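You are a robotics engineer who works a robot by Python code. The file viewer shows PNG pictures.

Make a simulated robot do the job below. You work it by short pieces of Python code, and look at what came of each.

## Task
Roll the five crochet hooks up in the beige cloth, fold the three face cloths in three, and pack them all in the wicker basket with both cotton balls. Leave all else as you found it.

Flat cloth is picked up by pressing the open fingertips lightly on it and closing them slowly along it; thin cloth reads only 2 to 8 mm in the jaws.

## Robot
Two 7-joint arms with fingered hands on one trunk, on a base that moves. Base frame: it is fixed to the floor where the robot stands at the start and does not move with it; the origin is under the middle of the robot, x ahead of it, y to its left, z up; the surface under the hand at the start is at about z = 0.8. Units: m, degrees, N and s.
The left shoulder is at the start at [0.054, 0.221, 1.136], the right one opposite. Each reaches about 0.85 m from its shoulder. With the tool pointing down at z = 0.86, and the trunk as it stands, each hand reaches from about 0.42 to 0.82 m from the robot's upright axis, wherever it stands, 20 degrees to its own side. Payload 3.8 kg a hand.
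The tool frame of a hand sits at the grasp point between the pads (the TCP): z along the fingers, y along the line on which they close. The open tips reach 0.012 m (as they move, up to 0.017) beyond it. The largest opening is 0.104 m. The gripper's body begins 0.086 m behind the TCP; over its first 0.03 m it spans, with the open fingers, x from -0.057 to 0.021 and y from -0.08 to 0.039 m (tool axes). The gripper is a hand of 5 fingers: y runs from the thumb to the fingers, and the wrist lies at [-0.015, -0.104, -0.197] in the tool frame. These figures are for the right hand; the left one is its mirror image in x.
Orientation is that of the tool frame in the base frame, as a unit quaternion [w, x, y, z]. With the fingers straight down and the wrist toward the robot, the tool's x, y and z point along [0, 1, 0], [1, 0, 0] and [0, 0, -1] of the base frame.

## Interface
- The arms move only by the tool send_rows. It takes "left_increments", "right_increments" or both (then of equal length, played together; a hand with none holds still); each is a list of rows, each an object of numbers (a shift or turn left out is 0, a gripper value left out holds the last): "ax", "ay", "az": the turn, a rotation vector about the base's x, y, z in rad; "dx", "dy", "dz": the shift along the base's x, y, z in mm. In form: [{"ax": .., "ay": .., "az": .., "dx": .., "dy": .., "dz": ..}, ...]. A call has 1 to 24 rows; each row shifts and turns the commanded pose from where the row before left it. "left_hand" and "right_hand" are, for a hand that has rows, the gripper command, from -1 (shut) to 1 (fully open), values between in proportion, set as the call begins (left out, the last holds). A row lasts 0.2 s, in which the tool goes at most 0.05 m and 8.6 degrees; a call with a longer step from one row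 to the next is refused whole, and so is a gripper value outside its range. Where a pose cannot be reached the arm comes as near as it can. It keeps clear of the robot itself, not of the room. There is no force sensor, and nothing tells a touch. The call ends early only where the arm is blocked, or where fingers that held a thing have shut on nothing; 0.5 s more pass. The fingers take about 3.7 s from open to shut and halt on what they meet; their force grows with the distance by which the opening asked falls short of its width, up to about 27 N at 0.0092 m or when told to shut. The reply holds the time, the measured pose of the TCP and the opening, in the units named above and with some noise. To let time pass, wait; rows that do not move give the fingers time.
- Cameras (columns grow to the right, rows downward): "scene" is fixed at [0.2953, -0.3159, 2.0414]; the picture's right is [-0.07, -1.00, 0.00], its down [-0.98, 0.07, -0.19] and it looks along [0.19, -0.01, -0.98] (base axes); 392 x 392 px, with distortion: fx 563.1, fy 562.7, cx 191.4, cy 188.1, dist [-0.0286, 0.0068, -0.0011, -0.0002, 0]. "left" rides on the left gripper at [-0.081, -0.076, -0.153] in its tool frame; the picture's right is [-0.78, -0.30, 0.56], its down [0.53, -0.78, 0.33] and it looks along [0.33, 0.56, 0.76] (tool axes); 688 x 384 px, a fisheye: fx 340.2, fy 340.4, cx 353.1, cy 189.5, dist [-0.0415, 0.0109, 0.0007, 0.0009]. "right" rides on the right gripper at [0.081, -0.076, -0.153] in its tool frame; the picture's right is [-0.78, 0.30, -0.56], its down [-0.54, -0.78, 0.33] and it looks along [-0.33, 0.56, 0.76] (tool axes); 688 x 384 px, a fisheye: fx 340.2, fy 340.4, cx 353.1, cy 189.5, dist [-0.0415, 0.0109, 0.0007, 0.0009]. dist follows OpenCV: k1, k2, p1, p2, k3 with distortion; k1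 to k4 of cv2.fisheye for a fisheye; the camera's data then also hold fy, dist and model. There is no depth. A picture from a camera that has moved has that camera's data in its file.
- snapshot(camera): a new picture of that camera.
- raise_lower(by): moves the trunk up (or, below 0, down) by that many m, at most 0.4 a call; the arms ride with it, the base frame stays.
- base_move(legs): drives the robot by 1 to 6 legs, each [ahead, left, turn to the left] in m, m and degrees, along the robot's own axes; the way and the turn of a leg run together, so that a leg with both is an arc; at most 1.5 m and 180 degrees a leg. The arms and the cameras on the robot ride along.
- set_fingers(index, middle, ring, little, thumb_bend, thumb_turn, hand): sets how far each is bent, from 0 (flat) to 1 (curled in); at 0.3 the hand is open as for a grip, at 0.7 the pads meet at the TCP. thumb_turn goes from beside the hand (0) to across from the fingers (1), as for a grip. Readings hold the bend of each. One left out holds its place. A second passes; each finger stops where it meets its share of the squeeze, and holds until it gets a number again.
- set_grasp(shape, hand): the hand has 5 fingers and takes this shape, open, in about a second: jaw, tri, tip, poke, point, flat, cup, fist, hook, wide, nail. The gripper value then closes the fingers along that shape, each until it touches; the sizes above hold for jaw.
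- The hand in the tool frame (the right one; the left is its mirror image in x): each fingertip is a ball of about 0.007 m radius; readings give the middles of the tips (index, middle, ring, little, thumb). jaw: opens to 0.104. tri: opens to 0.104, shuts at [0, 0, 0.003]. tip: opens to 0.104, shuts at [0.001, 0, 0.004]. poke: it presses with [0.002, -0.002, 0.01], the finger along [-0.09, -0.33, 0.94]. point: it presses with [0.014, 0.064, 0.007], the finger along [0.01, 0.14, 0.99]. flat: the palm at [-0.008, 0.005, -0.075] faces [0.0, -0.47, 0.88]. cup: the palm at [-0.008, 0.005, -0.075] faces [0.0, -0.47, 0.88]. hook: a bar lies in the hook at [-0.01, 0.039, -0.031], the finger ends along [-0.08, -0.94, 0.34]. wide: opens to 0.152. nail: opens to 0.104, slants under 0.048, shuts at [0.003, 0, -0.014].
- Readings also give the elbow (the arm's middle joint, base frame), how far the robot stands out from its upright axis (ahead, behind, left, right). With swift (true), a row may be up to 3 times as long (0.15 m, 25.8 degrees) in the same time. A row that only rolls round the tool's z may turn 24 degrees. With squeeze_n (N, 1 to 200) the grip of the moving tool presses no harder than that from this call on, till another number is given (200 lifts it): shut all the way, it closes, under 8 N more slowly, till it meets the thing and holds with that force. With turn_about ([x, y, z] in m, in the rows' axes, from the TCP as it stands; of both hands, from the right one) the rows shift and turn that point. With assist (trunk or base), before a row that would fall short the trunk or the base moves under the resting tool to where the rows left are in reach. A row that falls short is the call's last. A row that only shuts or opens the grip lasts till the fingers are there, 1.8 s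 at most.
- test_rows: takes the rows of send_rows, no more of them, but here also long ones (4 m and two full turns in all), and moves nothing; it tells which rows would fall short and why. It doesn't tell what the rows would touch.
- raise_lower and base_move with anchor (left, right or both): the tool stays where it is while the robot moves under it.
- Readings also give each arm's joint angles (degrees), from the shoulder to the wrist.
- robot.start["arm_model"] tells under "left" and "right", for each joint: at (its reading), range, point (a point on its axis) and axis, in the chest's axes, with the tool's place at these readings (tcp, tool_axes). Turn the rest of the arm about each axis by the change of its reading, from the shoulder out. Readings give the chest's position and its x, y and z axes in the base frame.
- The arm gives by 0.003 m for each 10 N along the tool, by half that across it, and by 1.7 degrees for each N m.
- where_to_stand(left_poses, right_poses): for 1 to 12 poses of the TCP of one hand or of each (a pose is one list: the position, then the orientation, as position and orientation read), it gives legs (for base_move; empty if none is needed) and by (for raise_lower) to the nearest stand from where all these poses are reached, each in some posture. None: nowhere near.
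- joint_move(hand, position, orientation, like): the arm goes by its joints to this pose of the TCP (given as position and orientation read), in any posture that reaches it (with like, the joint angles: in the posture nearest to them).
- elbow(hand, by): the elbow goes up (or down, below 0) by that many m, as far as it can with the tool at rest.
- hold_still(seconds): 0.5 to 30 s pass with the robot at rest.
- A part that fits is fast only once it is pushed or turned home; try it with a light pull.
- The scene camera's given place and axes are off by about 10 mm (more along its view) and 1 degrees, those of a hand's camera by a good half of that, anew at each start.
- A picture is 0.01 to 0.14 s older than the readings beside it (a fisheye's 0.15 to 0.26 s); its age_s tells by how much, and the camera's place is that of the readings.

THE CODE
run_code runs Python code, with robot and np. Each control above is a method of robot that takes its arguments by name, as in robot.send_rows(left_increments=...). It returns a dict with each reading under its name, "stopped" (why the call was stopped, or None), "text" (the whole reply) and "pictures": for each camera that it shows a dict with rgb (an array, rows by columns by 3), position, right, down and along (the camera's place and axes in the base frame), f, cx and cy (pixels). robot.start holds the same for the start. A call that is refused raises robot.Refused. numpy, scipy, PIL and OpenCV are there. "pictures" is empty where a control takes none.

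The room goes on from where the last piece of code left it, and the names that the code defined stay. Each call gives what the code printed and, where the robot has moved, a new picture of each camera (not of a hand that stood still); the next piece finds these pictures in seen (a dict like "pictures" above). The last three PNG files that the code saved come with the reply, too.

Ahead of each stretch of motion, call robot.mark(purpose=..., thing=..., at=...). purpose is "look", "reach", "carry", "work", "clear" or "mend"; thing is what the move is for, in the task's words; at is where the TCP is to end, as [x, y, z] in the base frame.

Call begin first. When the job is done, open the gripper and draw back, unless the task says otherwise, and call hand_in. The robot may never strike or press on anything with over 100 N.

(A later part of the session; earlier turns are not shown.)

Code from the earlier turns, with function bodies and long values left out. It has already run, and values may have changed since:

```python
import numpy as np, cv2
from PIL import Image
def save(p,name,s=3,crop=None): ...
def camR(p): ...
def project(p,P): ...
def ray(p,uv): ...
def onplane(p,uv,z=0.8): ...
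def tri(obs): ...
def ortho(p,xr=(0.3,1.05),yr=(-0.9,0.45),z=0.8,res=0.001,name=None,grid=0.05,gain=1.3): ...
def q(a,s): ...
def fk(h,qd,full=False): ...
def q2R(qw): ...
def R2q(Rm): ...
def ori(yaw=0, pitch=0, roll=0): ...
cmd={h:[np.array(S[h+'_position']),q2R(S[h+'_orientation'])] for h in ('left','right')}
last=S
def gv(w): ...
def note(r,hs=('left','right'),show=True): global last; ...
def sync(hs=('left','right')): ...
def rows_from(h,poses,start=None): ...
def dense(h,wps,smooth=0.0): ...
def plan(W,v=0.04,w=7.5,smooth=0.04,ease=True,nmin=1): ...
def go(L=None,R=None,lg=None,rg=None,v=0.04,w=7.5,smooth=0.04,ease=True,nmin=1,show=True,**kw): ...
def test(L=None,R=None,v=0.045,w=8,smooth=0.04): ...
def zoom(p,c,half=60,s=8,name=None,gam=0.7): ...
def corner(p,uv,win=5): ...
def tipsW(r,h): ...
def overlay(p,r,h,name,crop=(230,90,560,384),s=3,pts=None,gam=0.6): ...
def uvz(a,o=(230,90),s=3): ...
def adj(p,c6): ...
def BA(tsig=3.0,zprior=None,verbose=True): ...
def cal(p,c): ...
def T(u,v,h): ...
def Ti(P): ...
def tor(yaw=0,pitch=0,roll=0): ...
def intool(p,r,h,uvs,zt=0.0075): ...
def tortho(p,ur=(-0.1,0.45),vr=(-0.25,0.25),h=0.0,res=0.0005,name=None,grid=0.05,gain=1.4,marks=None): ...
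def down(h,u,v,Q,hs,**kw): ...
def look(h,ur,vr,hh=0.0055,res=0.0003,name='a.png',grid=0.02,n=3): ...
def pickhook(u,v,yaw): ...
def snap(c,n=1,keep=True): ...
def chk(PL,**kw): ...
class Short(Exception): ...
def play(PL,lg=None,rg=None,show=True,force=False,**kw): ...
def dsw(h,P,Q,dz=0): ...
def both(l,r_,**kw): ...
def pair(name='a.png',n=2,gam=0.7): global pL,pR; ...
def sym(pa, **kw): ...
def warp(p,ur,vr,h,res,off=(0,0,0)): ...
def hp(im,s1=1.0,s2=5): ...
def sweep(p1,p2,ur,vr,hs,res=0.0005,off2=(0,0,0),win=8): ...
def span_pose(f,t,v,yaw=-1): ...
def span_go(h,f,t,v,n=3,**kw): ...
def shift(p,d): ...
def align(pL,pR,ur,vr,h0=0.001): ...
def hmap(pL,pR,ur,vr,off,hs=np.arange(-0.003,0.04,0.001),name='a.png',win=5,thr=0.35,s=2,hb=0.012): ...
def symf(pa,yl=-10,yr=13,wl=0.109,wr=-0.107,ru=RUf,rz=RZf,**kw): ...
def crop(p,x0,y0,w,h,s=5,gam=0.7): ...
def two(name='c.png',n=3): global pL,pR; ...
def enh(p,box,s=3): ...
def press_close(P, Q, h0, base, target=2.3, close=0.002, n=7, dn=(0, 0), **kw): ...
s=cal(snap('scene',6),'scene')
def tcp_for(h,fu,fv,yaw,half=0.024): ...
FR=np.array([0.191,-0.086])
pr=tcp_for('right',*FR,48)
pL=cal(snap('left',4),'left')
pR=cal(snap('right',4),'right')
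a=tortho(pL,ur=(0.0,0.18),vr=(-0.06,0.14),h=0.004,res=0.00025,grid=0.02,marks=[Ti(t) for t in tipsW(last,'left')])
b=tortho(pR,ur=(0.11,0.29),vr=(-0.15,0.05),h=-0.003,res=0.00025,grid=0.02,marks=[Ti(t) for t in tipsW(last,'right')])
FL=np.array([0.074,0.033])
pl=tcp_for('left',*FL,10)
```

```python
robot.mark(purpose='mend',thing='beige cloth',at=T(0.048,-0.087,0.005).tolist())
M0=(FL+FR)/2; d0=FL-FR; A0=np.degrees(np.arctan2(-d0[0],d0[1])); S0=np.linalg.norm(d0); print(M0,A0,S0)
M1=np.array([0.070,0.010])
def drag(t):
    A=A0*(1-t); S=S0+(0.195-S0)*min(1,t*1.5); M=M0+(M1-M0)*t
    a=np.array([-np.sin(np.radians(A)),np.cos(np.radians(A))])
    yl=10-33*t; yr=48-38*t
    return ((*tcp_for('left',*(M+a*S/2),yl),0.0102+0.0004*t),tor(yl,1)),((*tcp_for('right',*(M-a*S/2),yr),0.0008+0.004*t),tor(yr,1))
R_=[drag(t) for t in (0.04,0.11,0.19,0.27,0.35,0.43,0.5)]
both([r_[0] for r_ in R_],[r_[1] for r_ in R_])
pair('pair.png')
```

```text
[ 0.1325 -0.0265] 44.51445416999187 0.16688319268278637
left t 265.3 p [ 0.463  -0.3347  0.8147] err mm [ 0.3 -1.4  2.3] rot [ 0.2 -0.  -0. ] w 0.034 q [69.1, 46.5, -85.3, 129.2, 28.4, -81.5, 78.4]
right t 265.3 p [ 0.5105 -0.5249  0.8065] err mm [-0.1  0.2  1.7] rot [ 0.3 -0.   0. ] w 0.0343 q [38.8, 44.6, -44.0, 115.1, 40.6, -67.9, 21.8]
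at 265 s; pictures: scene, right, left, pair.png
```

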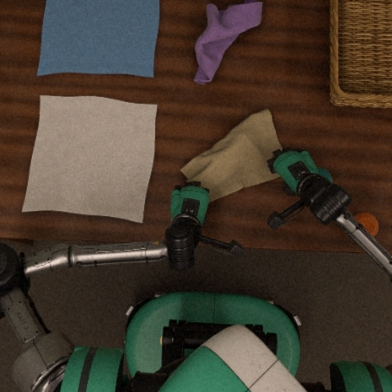

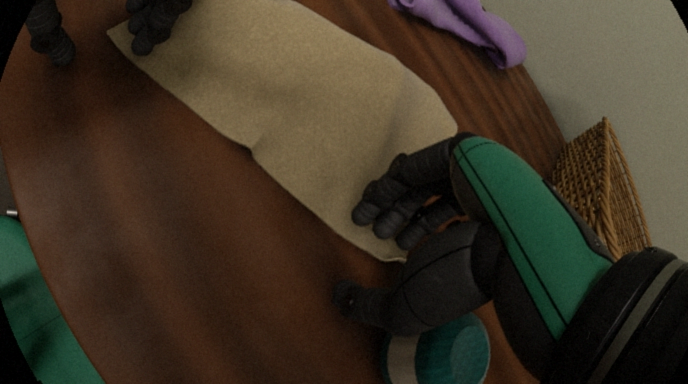

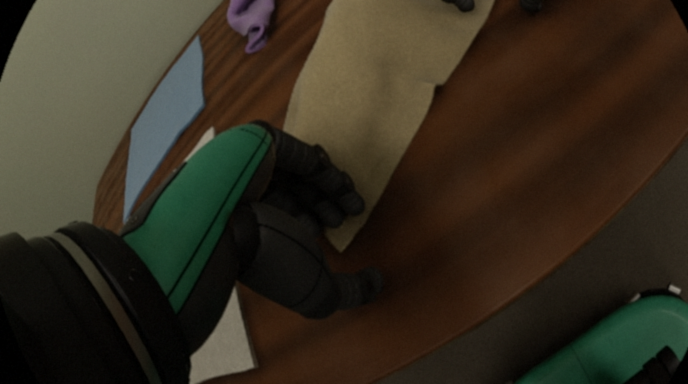

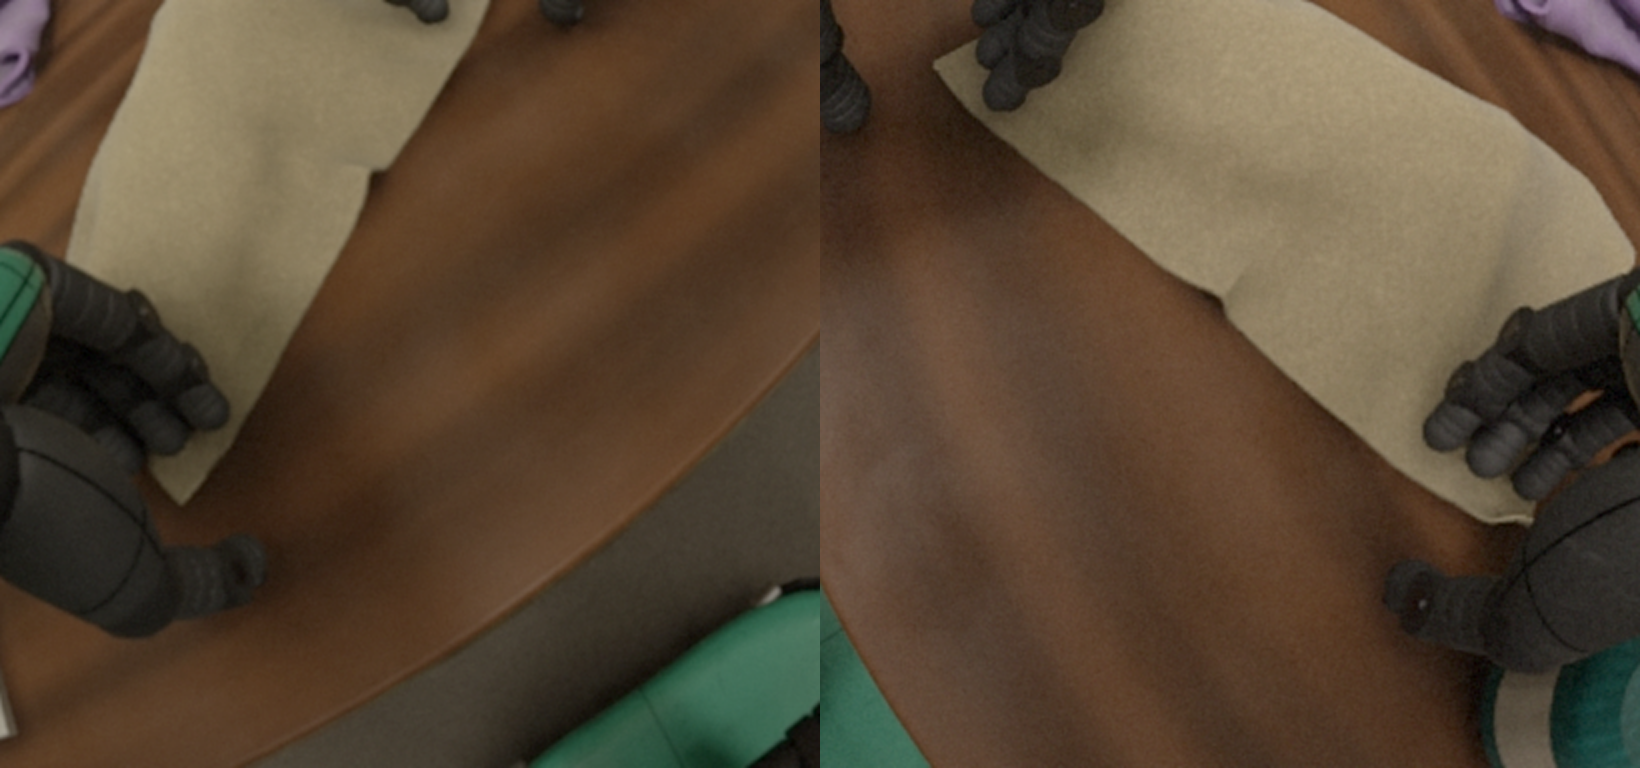

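```python
M1=np.array([0.066,0.010])
def drag2(t):
    (l,ql),(r_,qr)=drag(t); return ((l[0],l[1]+0.002*t,l[2]+0.0006),ql),((r_[0],r_[1]-0.002*t,r_[2]-0.0004),qr)
R_=[drag2(t) for t in (0.55,0.63,0.71,0.79,0.87,0.94,1.0)]
both([r_[0] for r_ in R_],[r_[1] for r_ in R_])
pair('pair.png')
s=cal(snap('scene',6),'scene'); tortho(s,ur=(0.0,0.30),vr=(-0.2,0.2),h=0.012,res=0.0005,grid=0.02,name='s.png')
```

```text
left t 267.2 p [ 0.4694 -0.2966  0.8142] err mm [ 0.2 -0.4  1. ] rot [-0.  -0.1  0. ] w 0.0359 q [70.2, 59.8, -85.2, 131.1, 36.1, -62.5, 58.0]
right t 267.2 p [ 0.4409 -0.5021  0.8075] err mm [ 0.6 -0.1  1.1] rot [ 0.2 -0.2 -0. ] w 0.0351 q [29.4, 43.8, -45.8, 131.3, 19.5, -82.8, 49.4]
at 268 s; pictures: scene, right, left, pair.png, s.png
```

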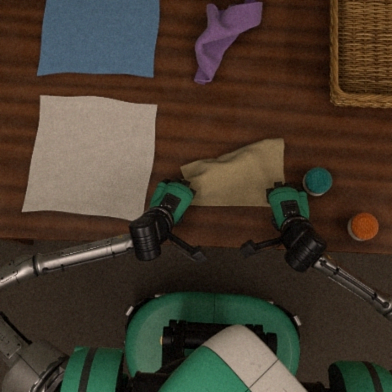

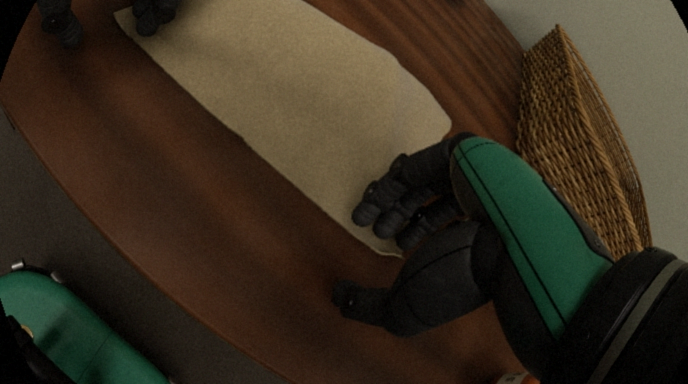

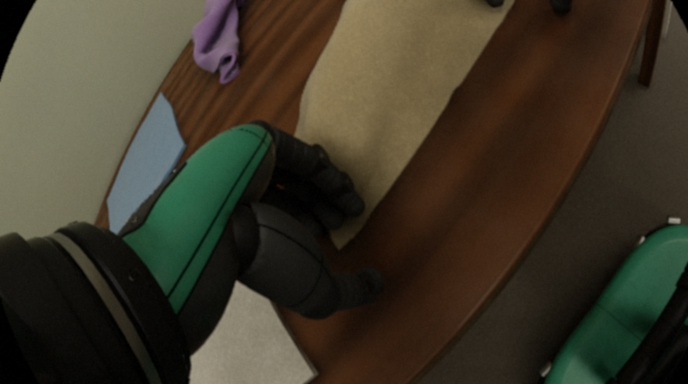

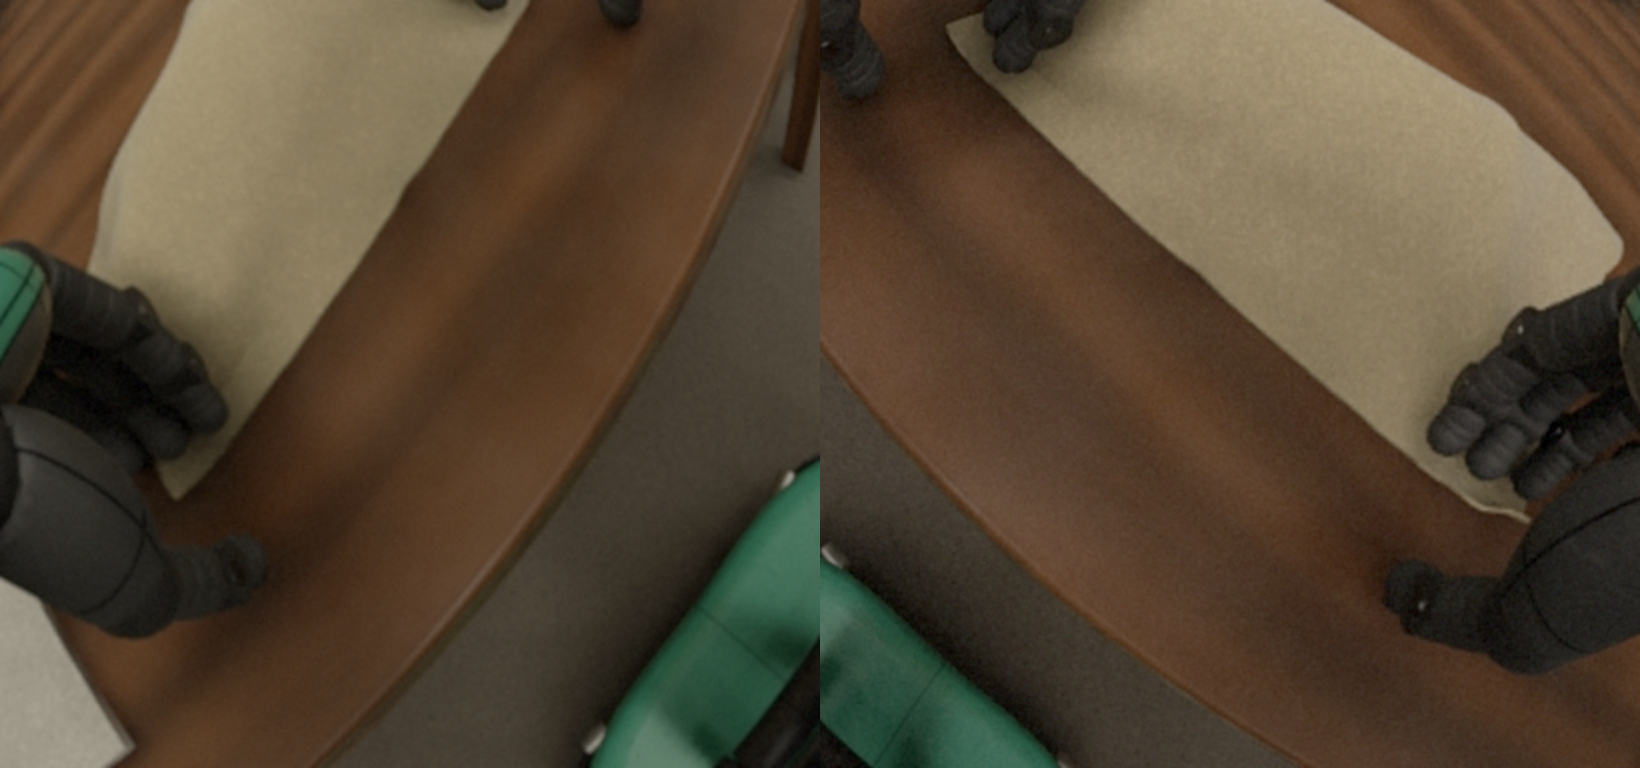

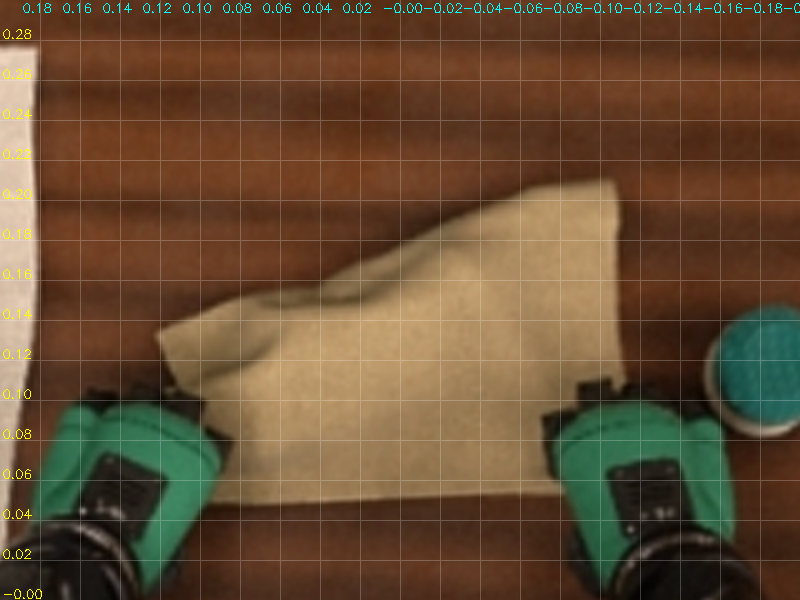

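```python
robot.mark(purpose='mend',thing='beige cloth',at=T(0.084,-0.099,0.006).tolist())
pl=Ti(cmd['left'][0]); pr=Ti(cmd['right'][0])
go(L=[(T(pl[0],pl[1],0.028),tor(-27,0)),(T(0.064,0.10,0.036),tor(-80,-1))],R=[(T(pr[0],pr[1],0.022),tor(10,0)),(T(0.083,-0.099,0.028),tor(12,-1))],v=0.02,smooth=0.01)
pL=cal(snap('left',4),'left'); pR=cal(snap('right',4),'right')
a=tortho(pL,ur=(0.0,0.18),vr=(-0.02,0.18),h=0.003,res=0.00025,grid=0.02,marks=[Ti(t) for t in tipsW(last,'left')])
b=tortho(pR,ur=(0.0,0.18),vr=(-0.16,0.04),h=-0.002,res=0.00025,grid=0.02,marks=[Ti(t) for t in tipsW(last,'right')])
Image.fromarray(np.hstack([a[:718],b[:718]])).save('o.png')
```

```text
left t 270.1 p [ 0.4878 -0.3162  0.8381] err mm [-0.  -0.7  0.1] rot [ 0.1 -0.1  0.2] w 0.034 q [79.2, 56.6, -84.9, 111.9, 94.8, -49.8, -31.9]
right t 270.1 p [ 0.4803 -0.5151  0.8304] err mm [0.3 0.1 0.4] rot [-0.1  0.3  0.1] w 0.034 q [34.4, 42.6, -42.9, 126.4, 25.0, -81.2, 43.4]
at 270 s; pictures: scene, right, left, o.png
```

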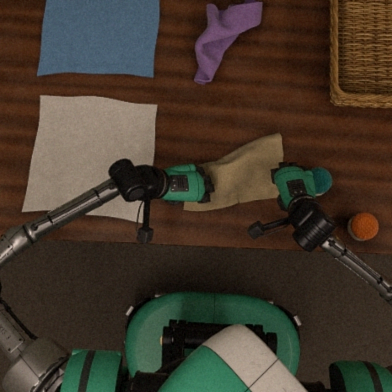

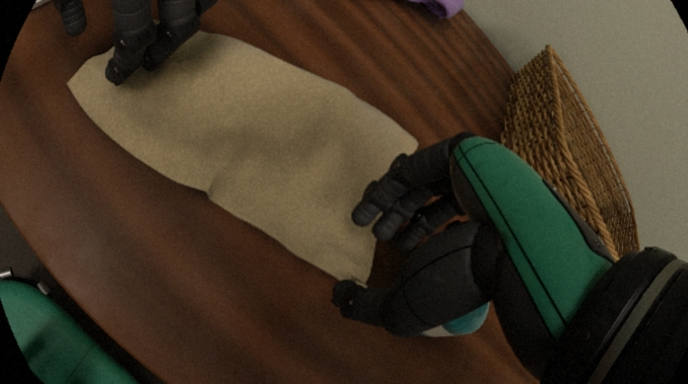

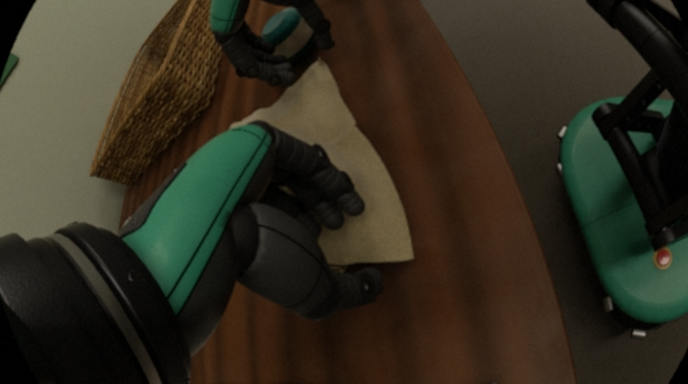

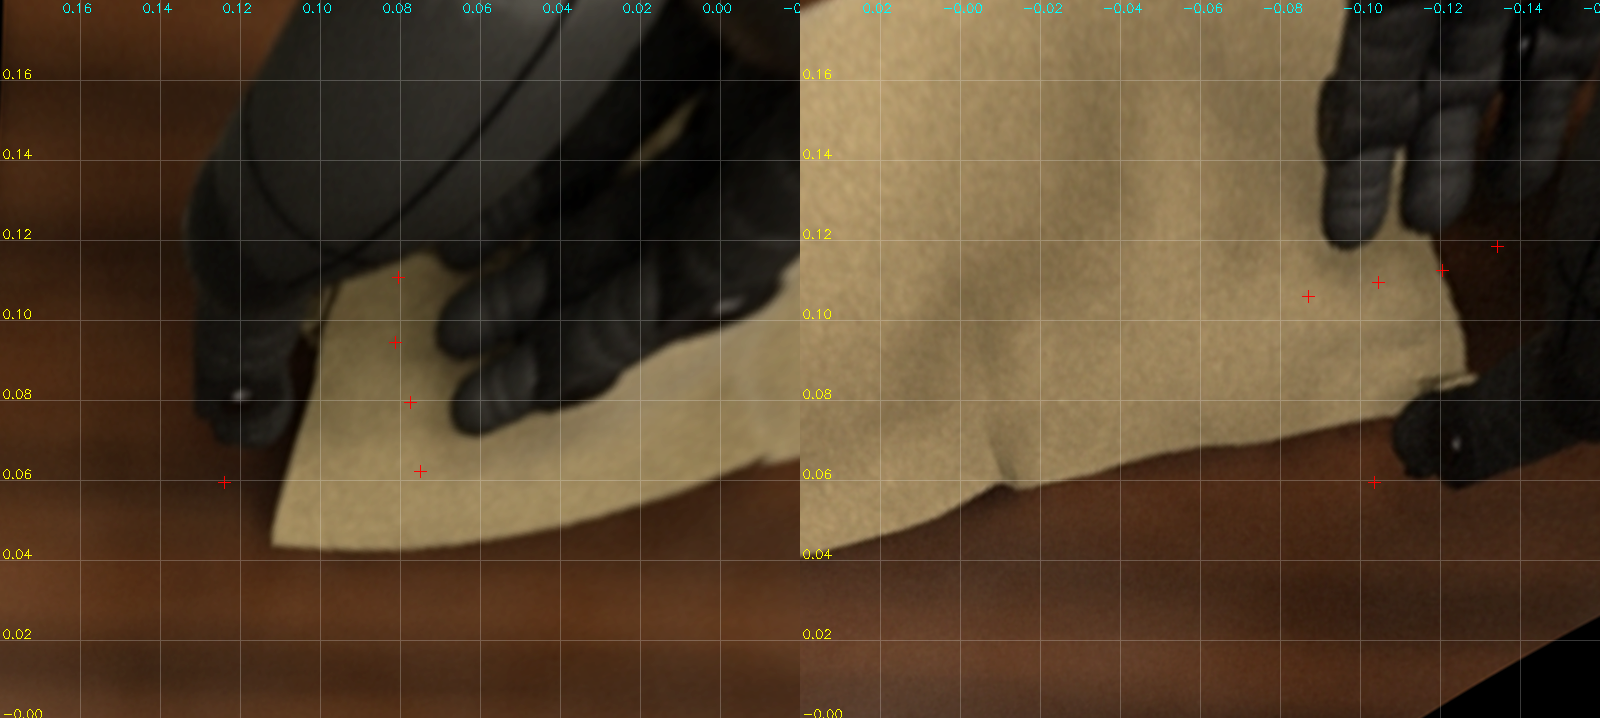

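```python
QL=tor(-80,-1.5); QR=tor(12,-1.5); PL0=(0.061,0.076); PR0=(0.107,-0.103)
both([((0.063,0.090,0.034),QL),((0.061,0.079,0.028),QL),((*PL0,0.019),QL),((*PL0,0.0135),QL)],[((0.093,-0.101,0.027),QR),((0.104,-0.103,0.021),QR),((*PR0,0.012),QR),((*PR0,0.006),QR)])
pL=cal(snap('left',2),'left'); pR=cal(snap('right',2),'right')
a=tortho(pL,ur=(0.0,0.18),vr=(-0.02,0.18),h=0.003,res=0.0003,grid=0.02,marks=[Ti(t) for t in tipsW(last,'left')])
b=tortho(pR,ur=(0.0,0.18),vr=(-0.16,0.04),h=-0.002,res=0.0003,grid=0.02,marks=[Ti(t) for t in tipsW(last,'right')])
Image.fromarray(np.hstack([a[:598],b[:598]])).save('o.png')
for h in ('left','right'): print([Ti(t).round(4).tolist() for t in tipsW(last,h)])
```

```text
left t 271.4 p [ 0.482  -0.3403  0.8201] err mm [ 0.4 -1.4  4.6] rot [-0.3 -0.4  0.2] w 0.0343 q [78.5, 53.0, -87.5, 110.8, 91.4, -46.0, -29.3]
right t 271.4 p [ 0.5026 -0.5222  0.8087] err mm [-0.6  0.2  0.7] rot [0.3 0.2 0.2] w 0.034 q [34.3, 41.3, -43.3, 120.3, 24.3, -75.7, 41.3]
[[0.0596, 0.0502, 0.0149], [0.0762, 0.0557, 0.0171], [0.0926, 0.057, 0.0192], [0.108, 0.0559, 0.0317], [0.0569, 0.0993, 0.0144]]
[[0.1288, -0.0911, 0.0035], [0.1325, -0.1086, 0.0029], [0.1355, -0.1246, 0.0075], [0.1413, -0.1386, 0.0193], [0.0825, -0.1076, 0.0026]]
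at 271 s; pictures: scene, right, left, o.png
```

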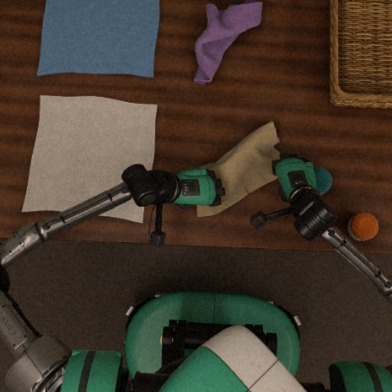

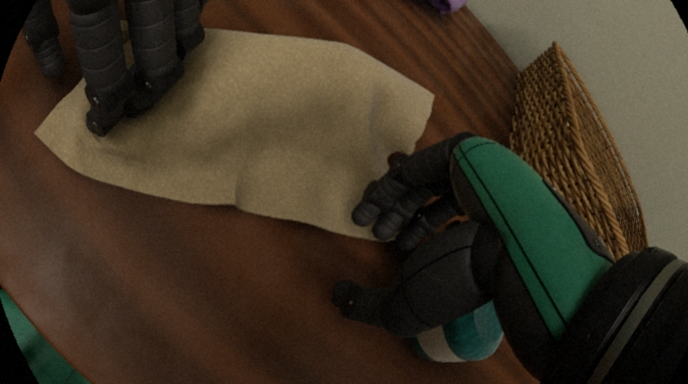

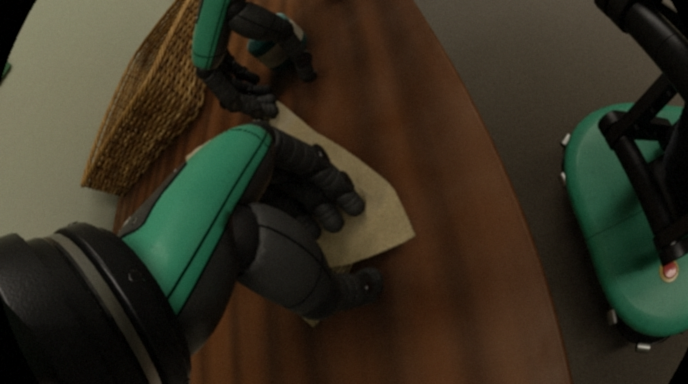

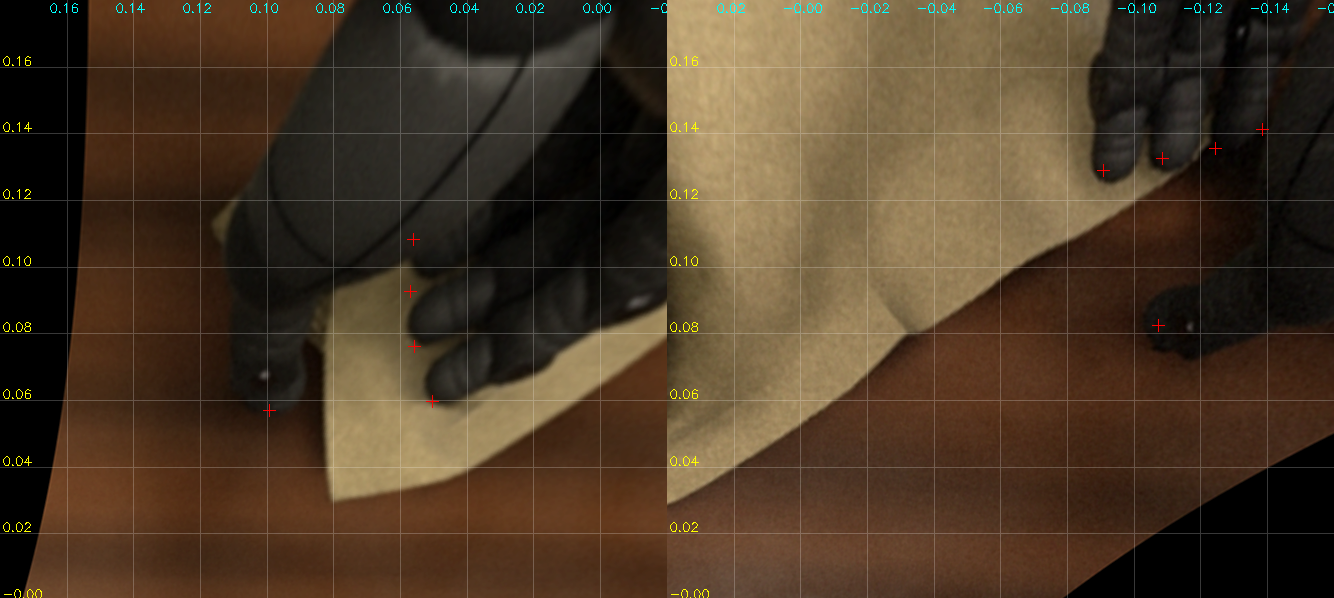

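```python
QR=tor(31,-1.5); PR0=(0.157,-0.098)
both([((*PL0,0.0163),QL)]*6,[((0.108,-0.103,0.016),tor(14,-1.5)),((0.120,-0.102,0.026),tor(19,-1.5)),((0.140,-0.100,0.030),tor(25,-1.5)),((0.154,-0.098,0.024),tor(30,-1.5)),((*PR0,0.013),QR),((*PR0,0.005),QR)])
pL=cal(snap('left',2),'left'); pR=cal(snap('right',2),'right')
a=tortho(pL,ur=(0.0,0.18),vr=(-0.02,0.18),h=0.003,res=0.0003,grid=0.02,marks=[Ti(t) for t in tipsW(last,'left')])
b=tortho(pR,ur=(0.06,0.24),vr=(-0.16,0.04),h=-0.002,res=0.0003,grid=0.02,marks=[Ti(t) for t in tipsW(last,'right')])
Image.fromarray(np.hstack([a[:598],b[:598]])).save('o.png')
for h in ('left','right'): print([Ti(t).round(4).tolist() for t in tipsW(last,h)])
```

```text
left t 273.2 p [ 0.4821 -0.3396  0.8209] err mm [ 0.5 -0.7  2.6] rot [-0.3 -0.3  0.2] w 0.0343 q [78.6, 53.1, -87.4, 110.9, 91.5, -46.2, -29.2]
right t 273.2 p [ 0.5533 -0.5238  0.8076] err mm [-0.2  0.4  0.6] rot [-0.2  0.3 -0. ] w 0.034 q [43.1, 39.9, -44.7, 106.3, 42.4, -65.0, 15.6]
[[0.0596, 0.0509, 0.0157], [0.0778, 0.0519, 0.0146], [0.0921, 0.0568, 0.0187], [0.1081, 0.0566, 0.0324], [0.0569, 0.1, 0.0152]]
[[0.1743, -0.0793, 0.0023], [0.1834, -0.0947, 0.0018], [0.1914, -0.1089, 0.0065], [0.2014, -0.1201, 0.0184], [0.1357, -0.1098, 0.0016]]
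at 273 s; pictures: scene, right, o.png
```

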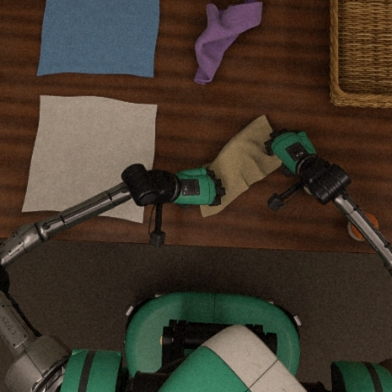

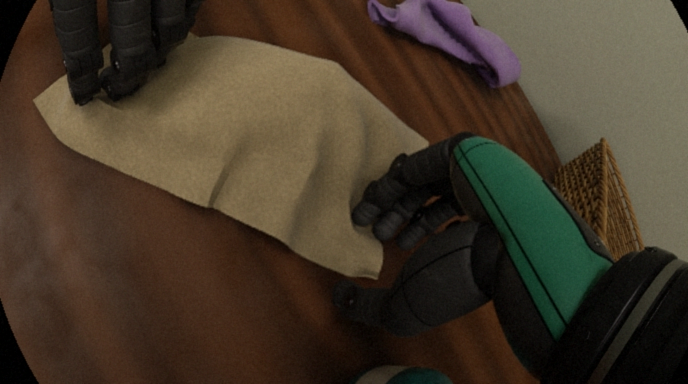

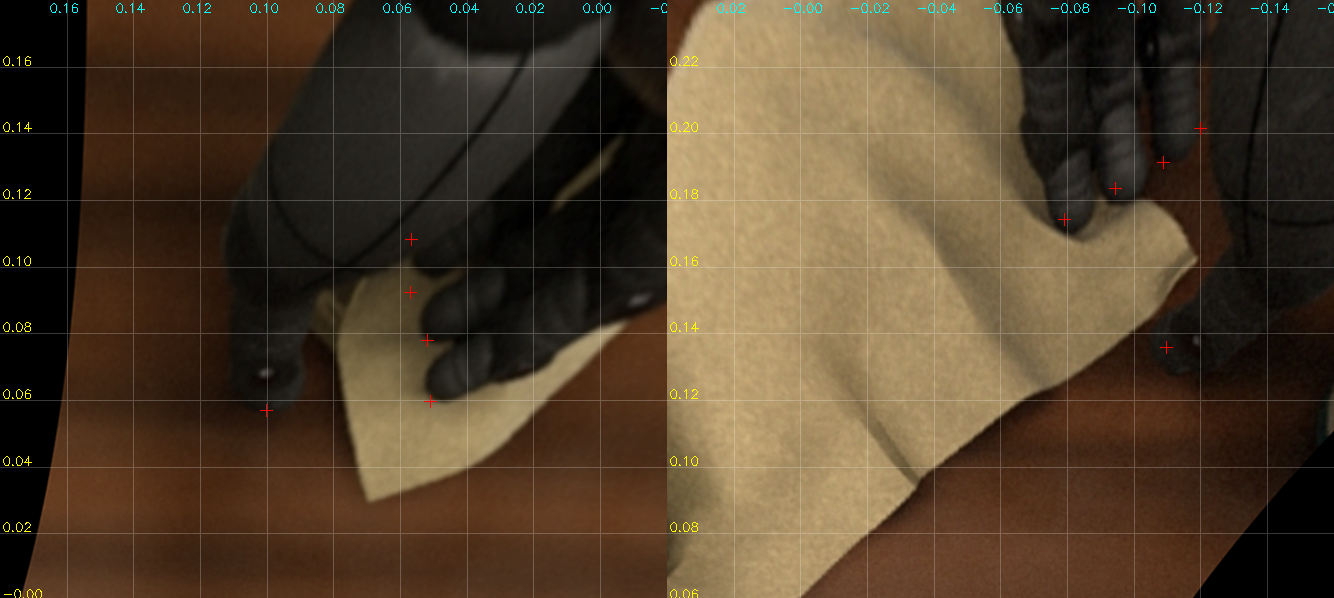

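```python
s0=cal(snap('scene',3),'scene'); r0=pR; l0=pL
r=robot.hold_still(seconds=1.0); note(r,('left','right'),True)
s1=cal(snap('scene',3),'scene'); r1=cal(snap('right',2),'right'); l1=cal(snap('left',2),'left')
def diffim(a,b): 
    A=a['rgb'].astype(float).mean(2); B=b['rgb'].astype(float).mean(2); return np.uint8(np.clip(np.dstack([A,B,B])*1.7,0,255))
Image.fromarray(np.hstack([cv2.resize(diffim(s0,s1)[80:272,150:342],None,fx=2,fy=2),diffim(r0,r1),diffim(l0,l1)[:,200:600]])).save('d.png')
```

```text
left t 274.2 p [ 0.4823 -0.3402  0.8205] err mm [ 0.7 -1.3  2.2] rot [-0.2 -0.3  0.2] w 0.0346 q [78.6, 53.0, -87.4, 110.9, 91.5, -46.2, -29.2]
right t 274.2 p [ 0.5533 -0.5238  0.8075] err mm [-0.2  0.4  0.5] rot [-0.2  0.3 -0.2] w 0.034 q [43.1, 39.9, -44.7, 106.3, 42.3, -65.0, 15.6]
at 274 s; pictures: scene, d.png
```

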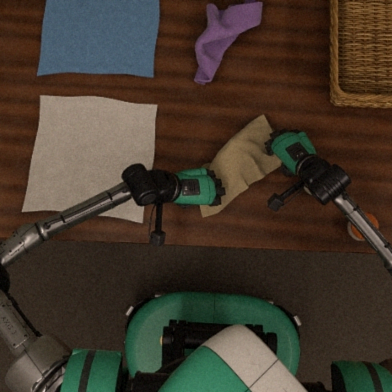

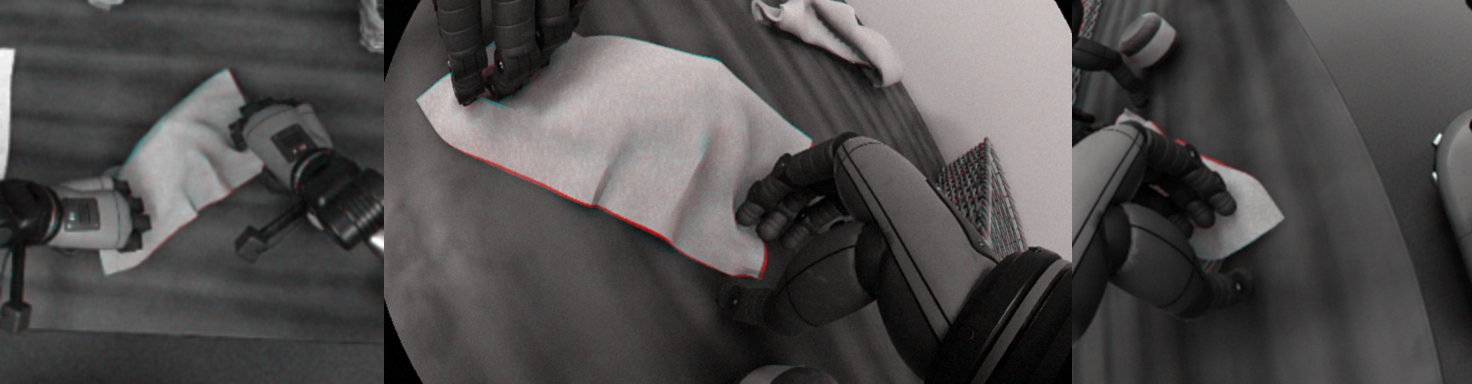

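```python
QR=tor(34,-2.5); PR0=(0.159,-0.096)
press_close({'right':PR0},{'right':QR},{'right':0.0012},{'right':0.5},target=2.6,n=9,dn=(0,0.0))
pair('pair.png')
```

```text
press {'right': np.float64(2.8)} {'right': 0.0012}
right t 278.9 p [ 0.5554 -0.522   0.8064] err mm [-0.3  0.4  3. ] rot [-0.2 -0.1 -0.2] w 0.0 q [42.9, 40.2, -44.7, 105.5, 44.3, -62.5, 11.9]
right [[0.0072, 0.0024, 0.0043], [-0.0099, 0.0014, 0.0047], [-0.0283, 0.0004, 0.0006], [-0.0423, 0.0018, -0.012], [0.0001, -0.0077, 0.0041]]
at 279 s; pictures: scene, right, pair.png
```

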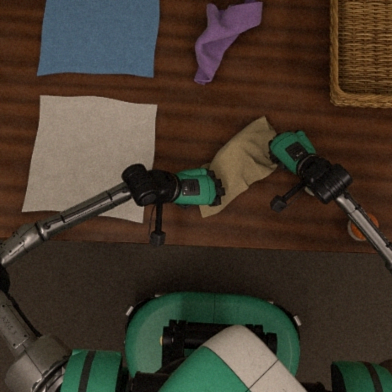

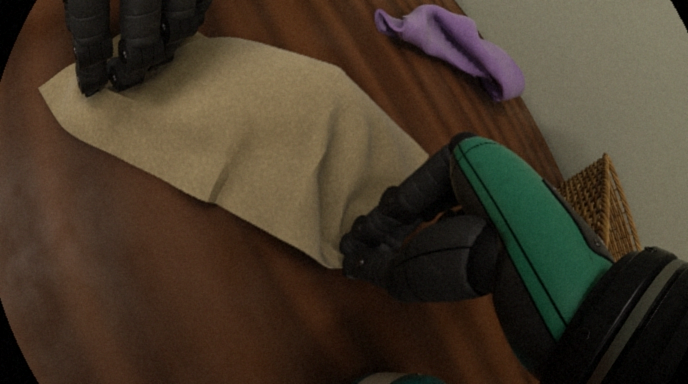

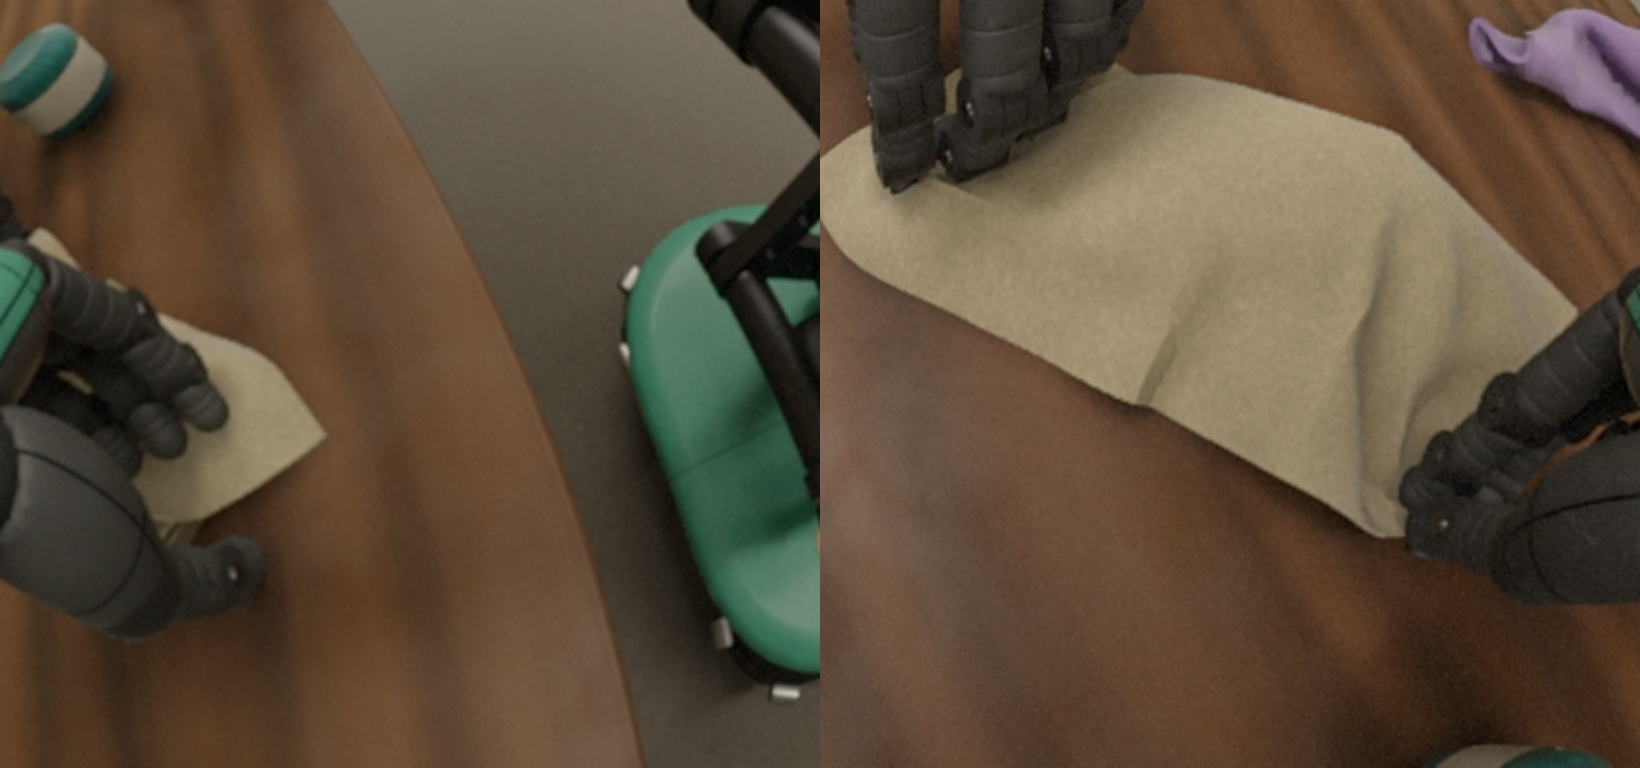

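```python
for ro in (-10,10):
    Q_=tor(-60,-2,ro); print(ro,[(Q_@np.array(t))[2].round(4) for t in last['left_fingertips']])
```

```text
-10 [np.float64(-0.0019), np.float64(-0.0051), np.float64(-0.0049), np.float64(0.0058), np.float64(-0.0037)]
10 [np.float64(-0.0041), np.float64(-0.0013), np.float64(0.0044), np.float64(0.0205), np.float64(-0.0038)]
at 279 s; pictures: none, as the robot has not moved
```

```python
robot.mark(purpose='mend',thing='beige cloth',at=T(0.045,0.06,0.012).tolist())
QL=tor(-68,-2.5,7)
play({'left':[(T(0.060,0.077,0.024),tor(-79,-2,2)),(T(0.054,0.074,0.033),tor(-74,-2,5)),(T(0.046,0.066,0.034),tor(-70,-2.5,7)),(T(0.043,0.062,0.028),QL)]})
pL=cal(snap('left',2),'left'); pR=cal(snap('right',2),'right')
a=tortho(pL,ur=(-0.03,0.15),vr=(-0.04,0.16),h=0.003,res=0.0003,grid=0.02,marks=[Ti(t) for t in tipsW(last,'left')])
b=tortho(pR,ur=(-0.03,0.15),vr=(-0.04,0.16),h=-0.002,res=0.0003,grid=0.02)
Image.fromarray(np.hstack([a[:598],b[:598]])).save('o.png')
print([Ti(t).round(4).tolist() for t in tipsW(last,'left')])
```

```text
left t 280.1 p [ 0.4625 -0.3508  0.8301] err mm [ 0.6 -0.5  0.1] rot [ 0.2 -0.1 -0. ] w 0.0343 q [77.9, 55.6, -88.9, 124.3, 61.5, -44.5, 4.1]
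[[0.0472, 0.0374, 0.0244], [0.0633, 0.0432, 0.0263], [0.0772, 0.0498, 0.0313], [0.0912, 0.0523, 0.0467], [0.0344, 0.0849, 0.0242]]
at 280 s; pictures: scene, left, o.png
```

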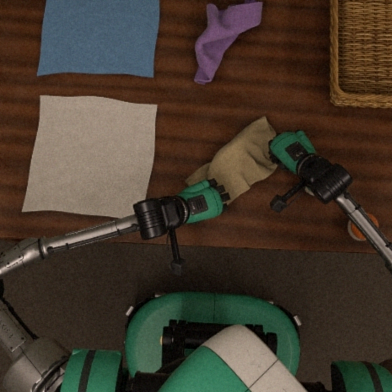

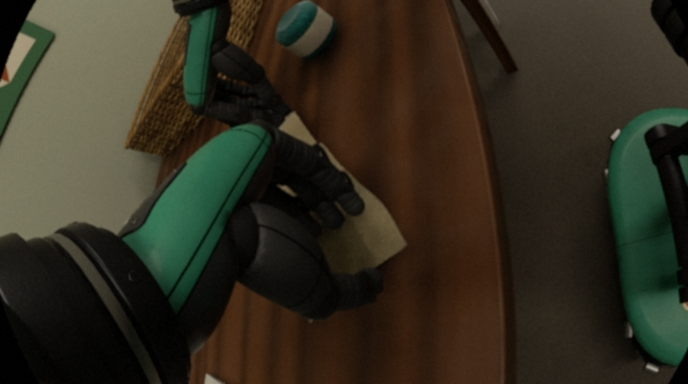

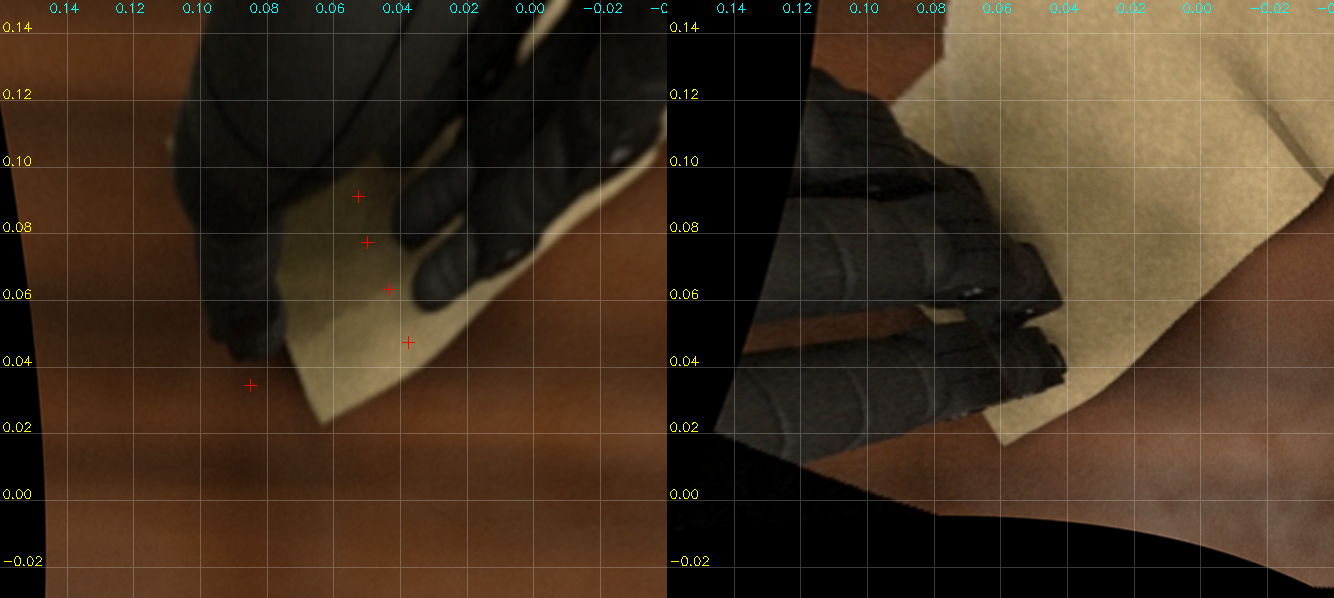

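```python
QL=tor(-60,-2.5,6); PL0=(0.045,0.055)
play({'left':[(T(0.044,0.058,0.022),tor(-64,-2.5,6)),(T(*PL0,0.015),QL),(T(*PL0,0.011),QL)]})
print([Ti(t).round(4).tolist() for t in tipsW(last,'left')])
pL=cal(snap('left',2),'left')
a=tortho(pL,ur=(-0.03,0.15),vr=(-0.04,0.16),h=0.003,res=0.0003,grid=0.02,marks=[Ti(t) for t in tipsW(last,'left')],name='o.png')
```

```text
left t 282.2 p [ 0.463  -0.3589  0.815 ] err mm [ 0.  -1.4  2. ] rot [-0.1 -0.4 -0. ] w 0.0343 q [75.5, 53.4, -89.6, 124.4, 50.0, -45.9, 18.9]
[[0.0521, 0.0301, 0.0096], [0.0672, 0.0381, 0.0113], [0.0798, 0.0469, 0.017], [0.0937, 0.0513, 0.0313], [0.0328, 0.0754, 0.0089]]
at 282 s; pictures: scene, left, o.png
```

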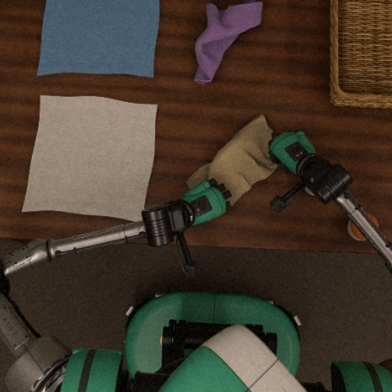

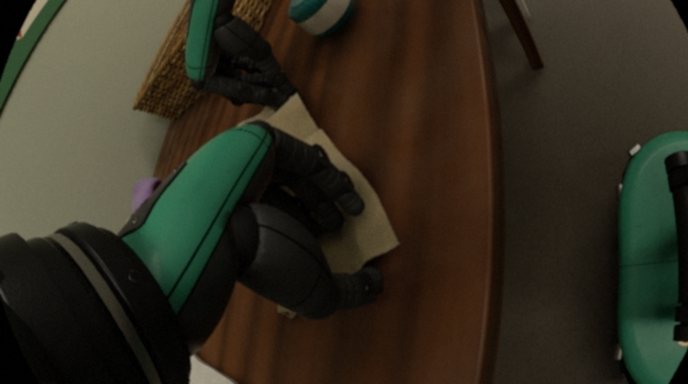

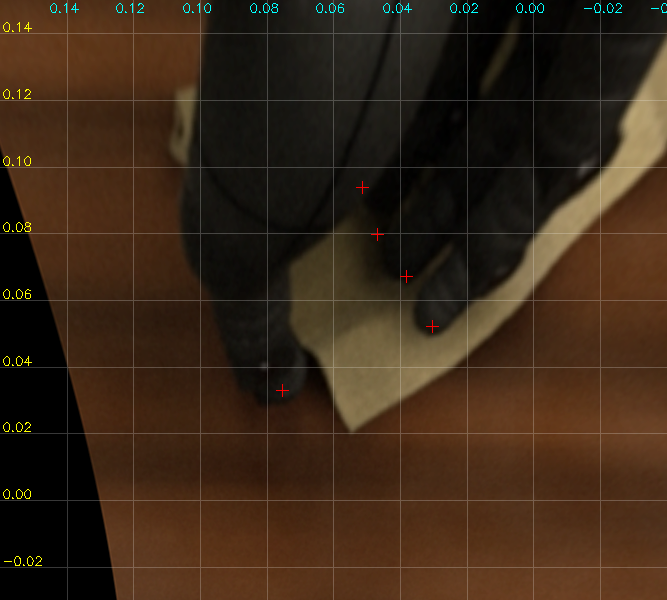

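```python
QL=tor(-60,-1.6,5)
press_close({'left':PL0},{'left':QL},{'left':0.0102},{'left':0.1},target=2.6,n=9,dn=(0.003,0.0))
pair('pair.png')
```

```text
press {'left': np.float64(2.9)} {'left': 0.0102}
left t 286.6 p [ 0.4643 -0.3608  0.8152] err mm [ 0.2 -0.5  2.7] rot [-0.1 -0.2  0.1] w 0.0 q [76.2, 52.3, -89.5, 123.1, 52.6, -46.9, 18.0]
left [[-0.0061, 0.0015, 0.0032], [0.0112, -0.0001, 0.0035], [0.0278, -0.0012, -0.0002], [0.0425, 0.0029, -0.0118], [-0.0004, -0.0073, 0.0024]]
at 287 s; pictures: scene, left, pair.png
```

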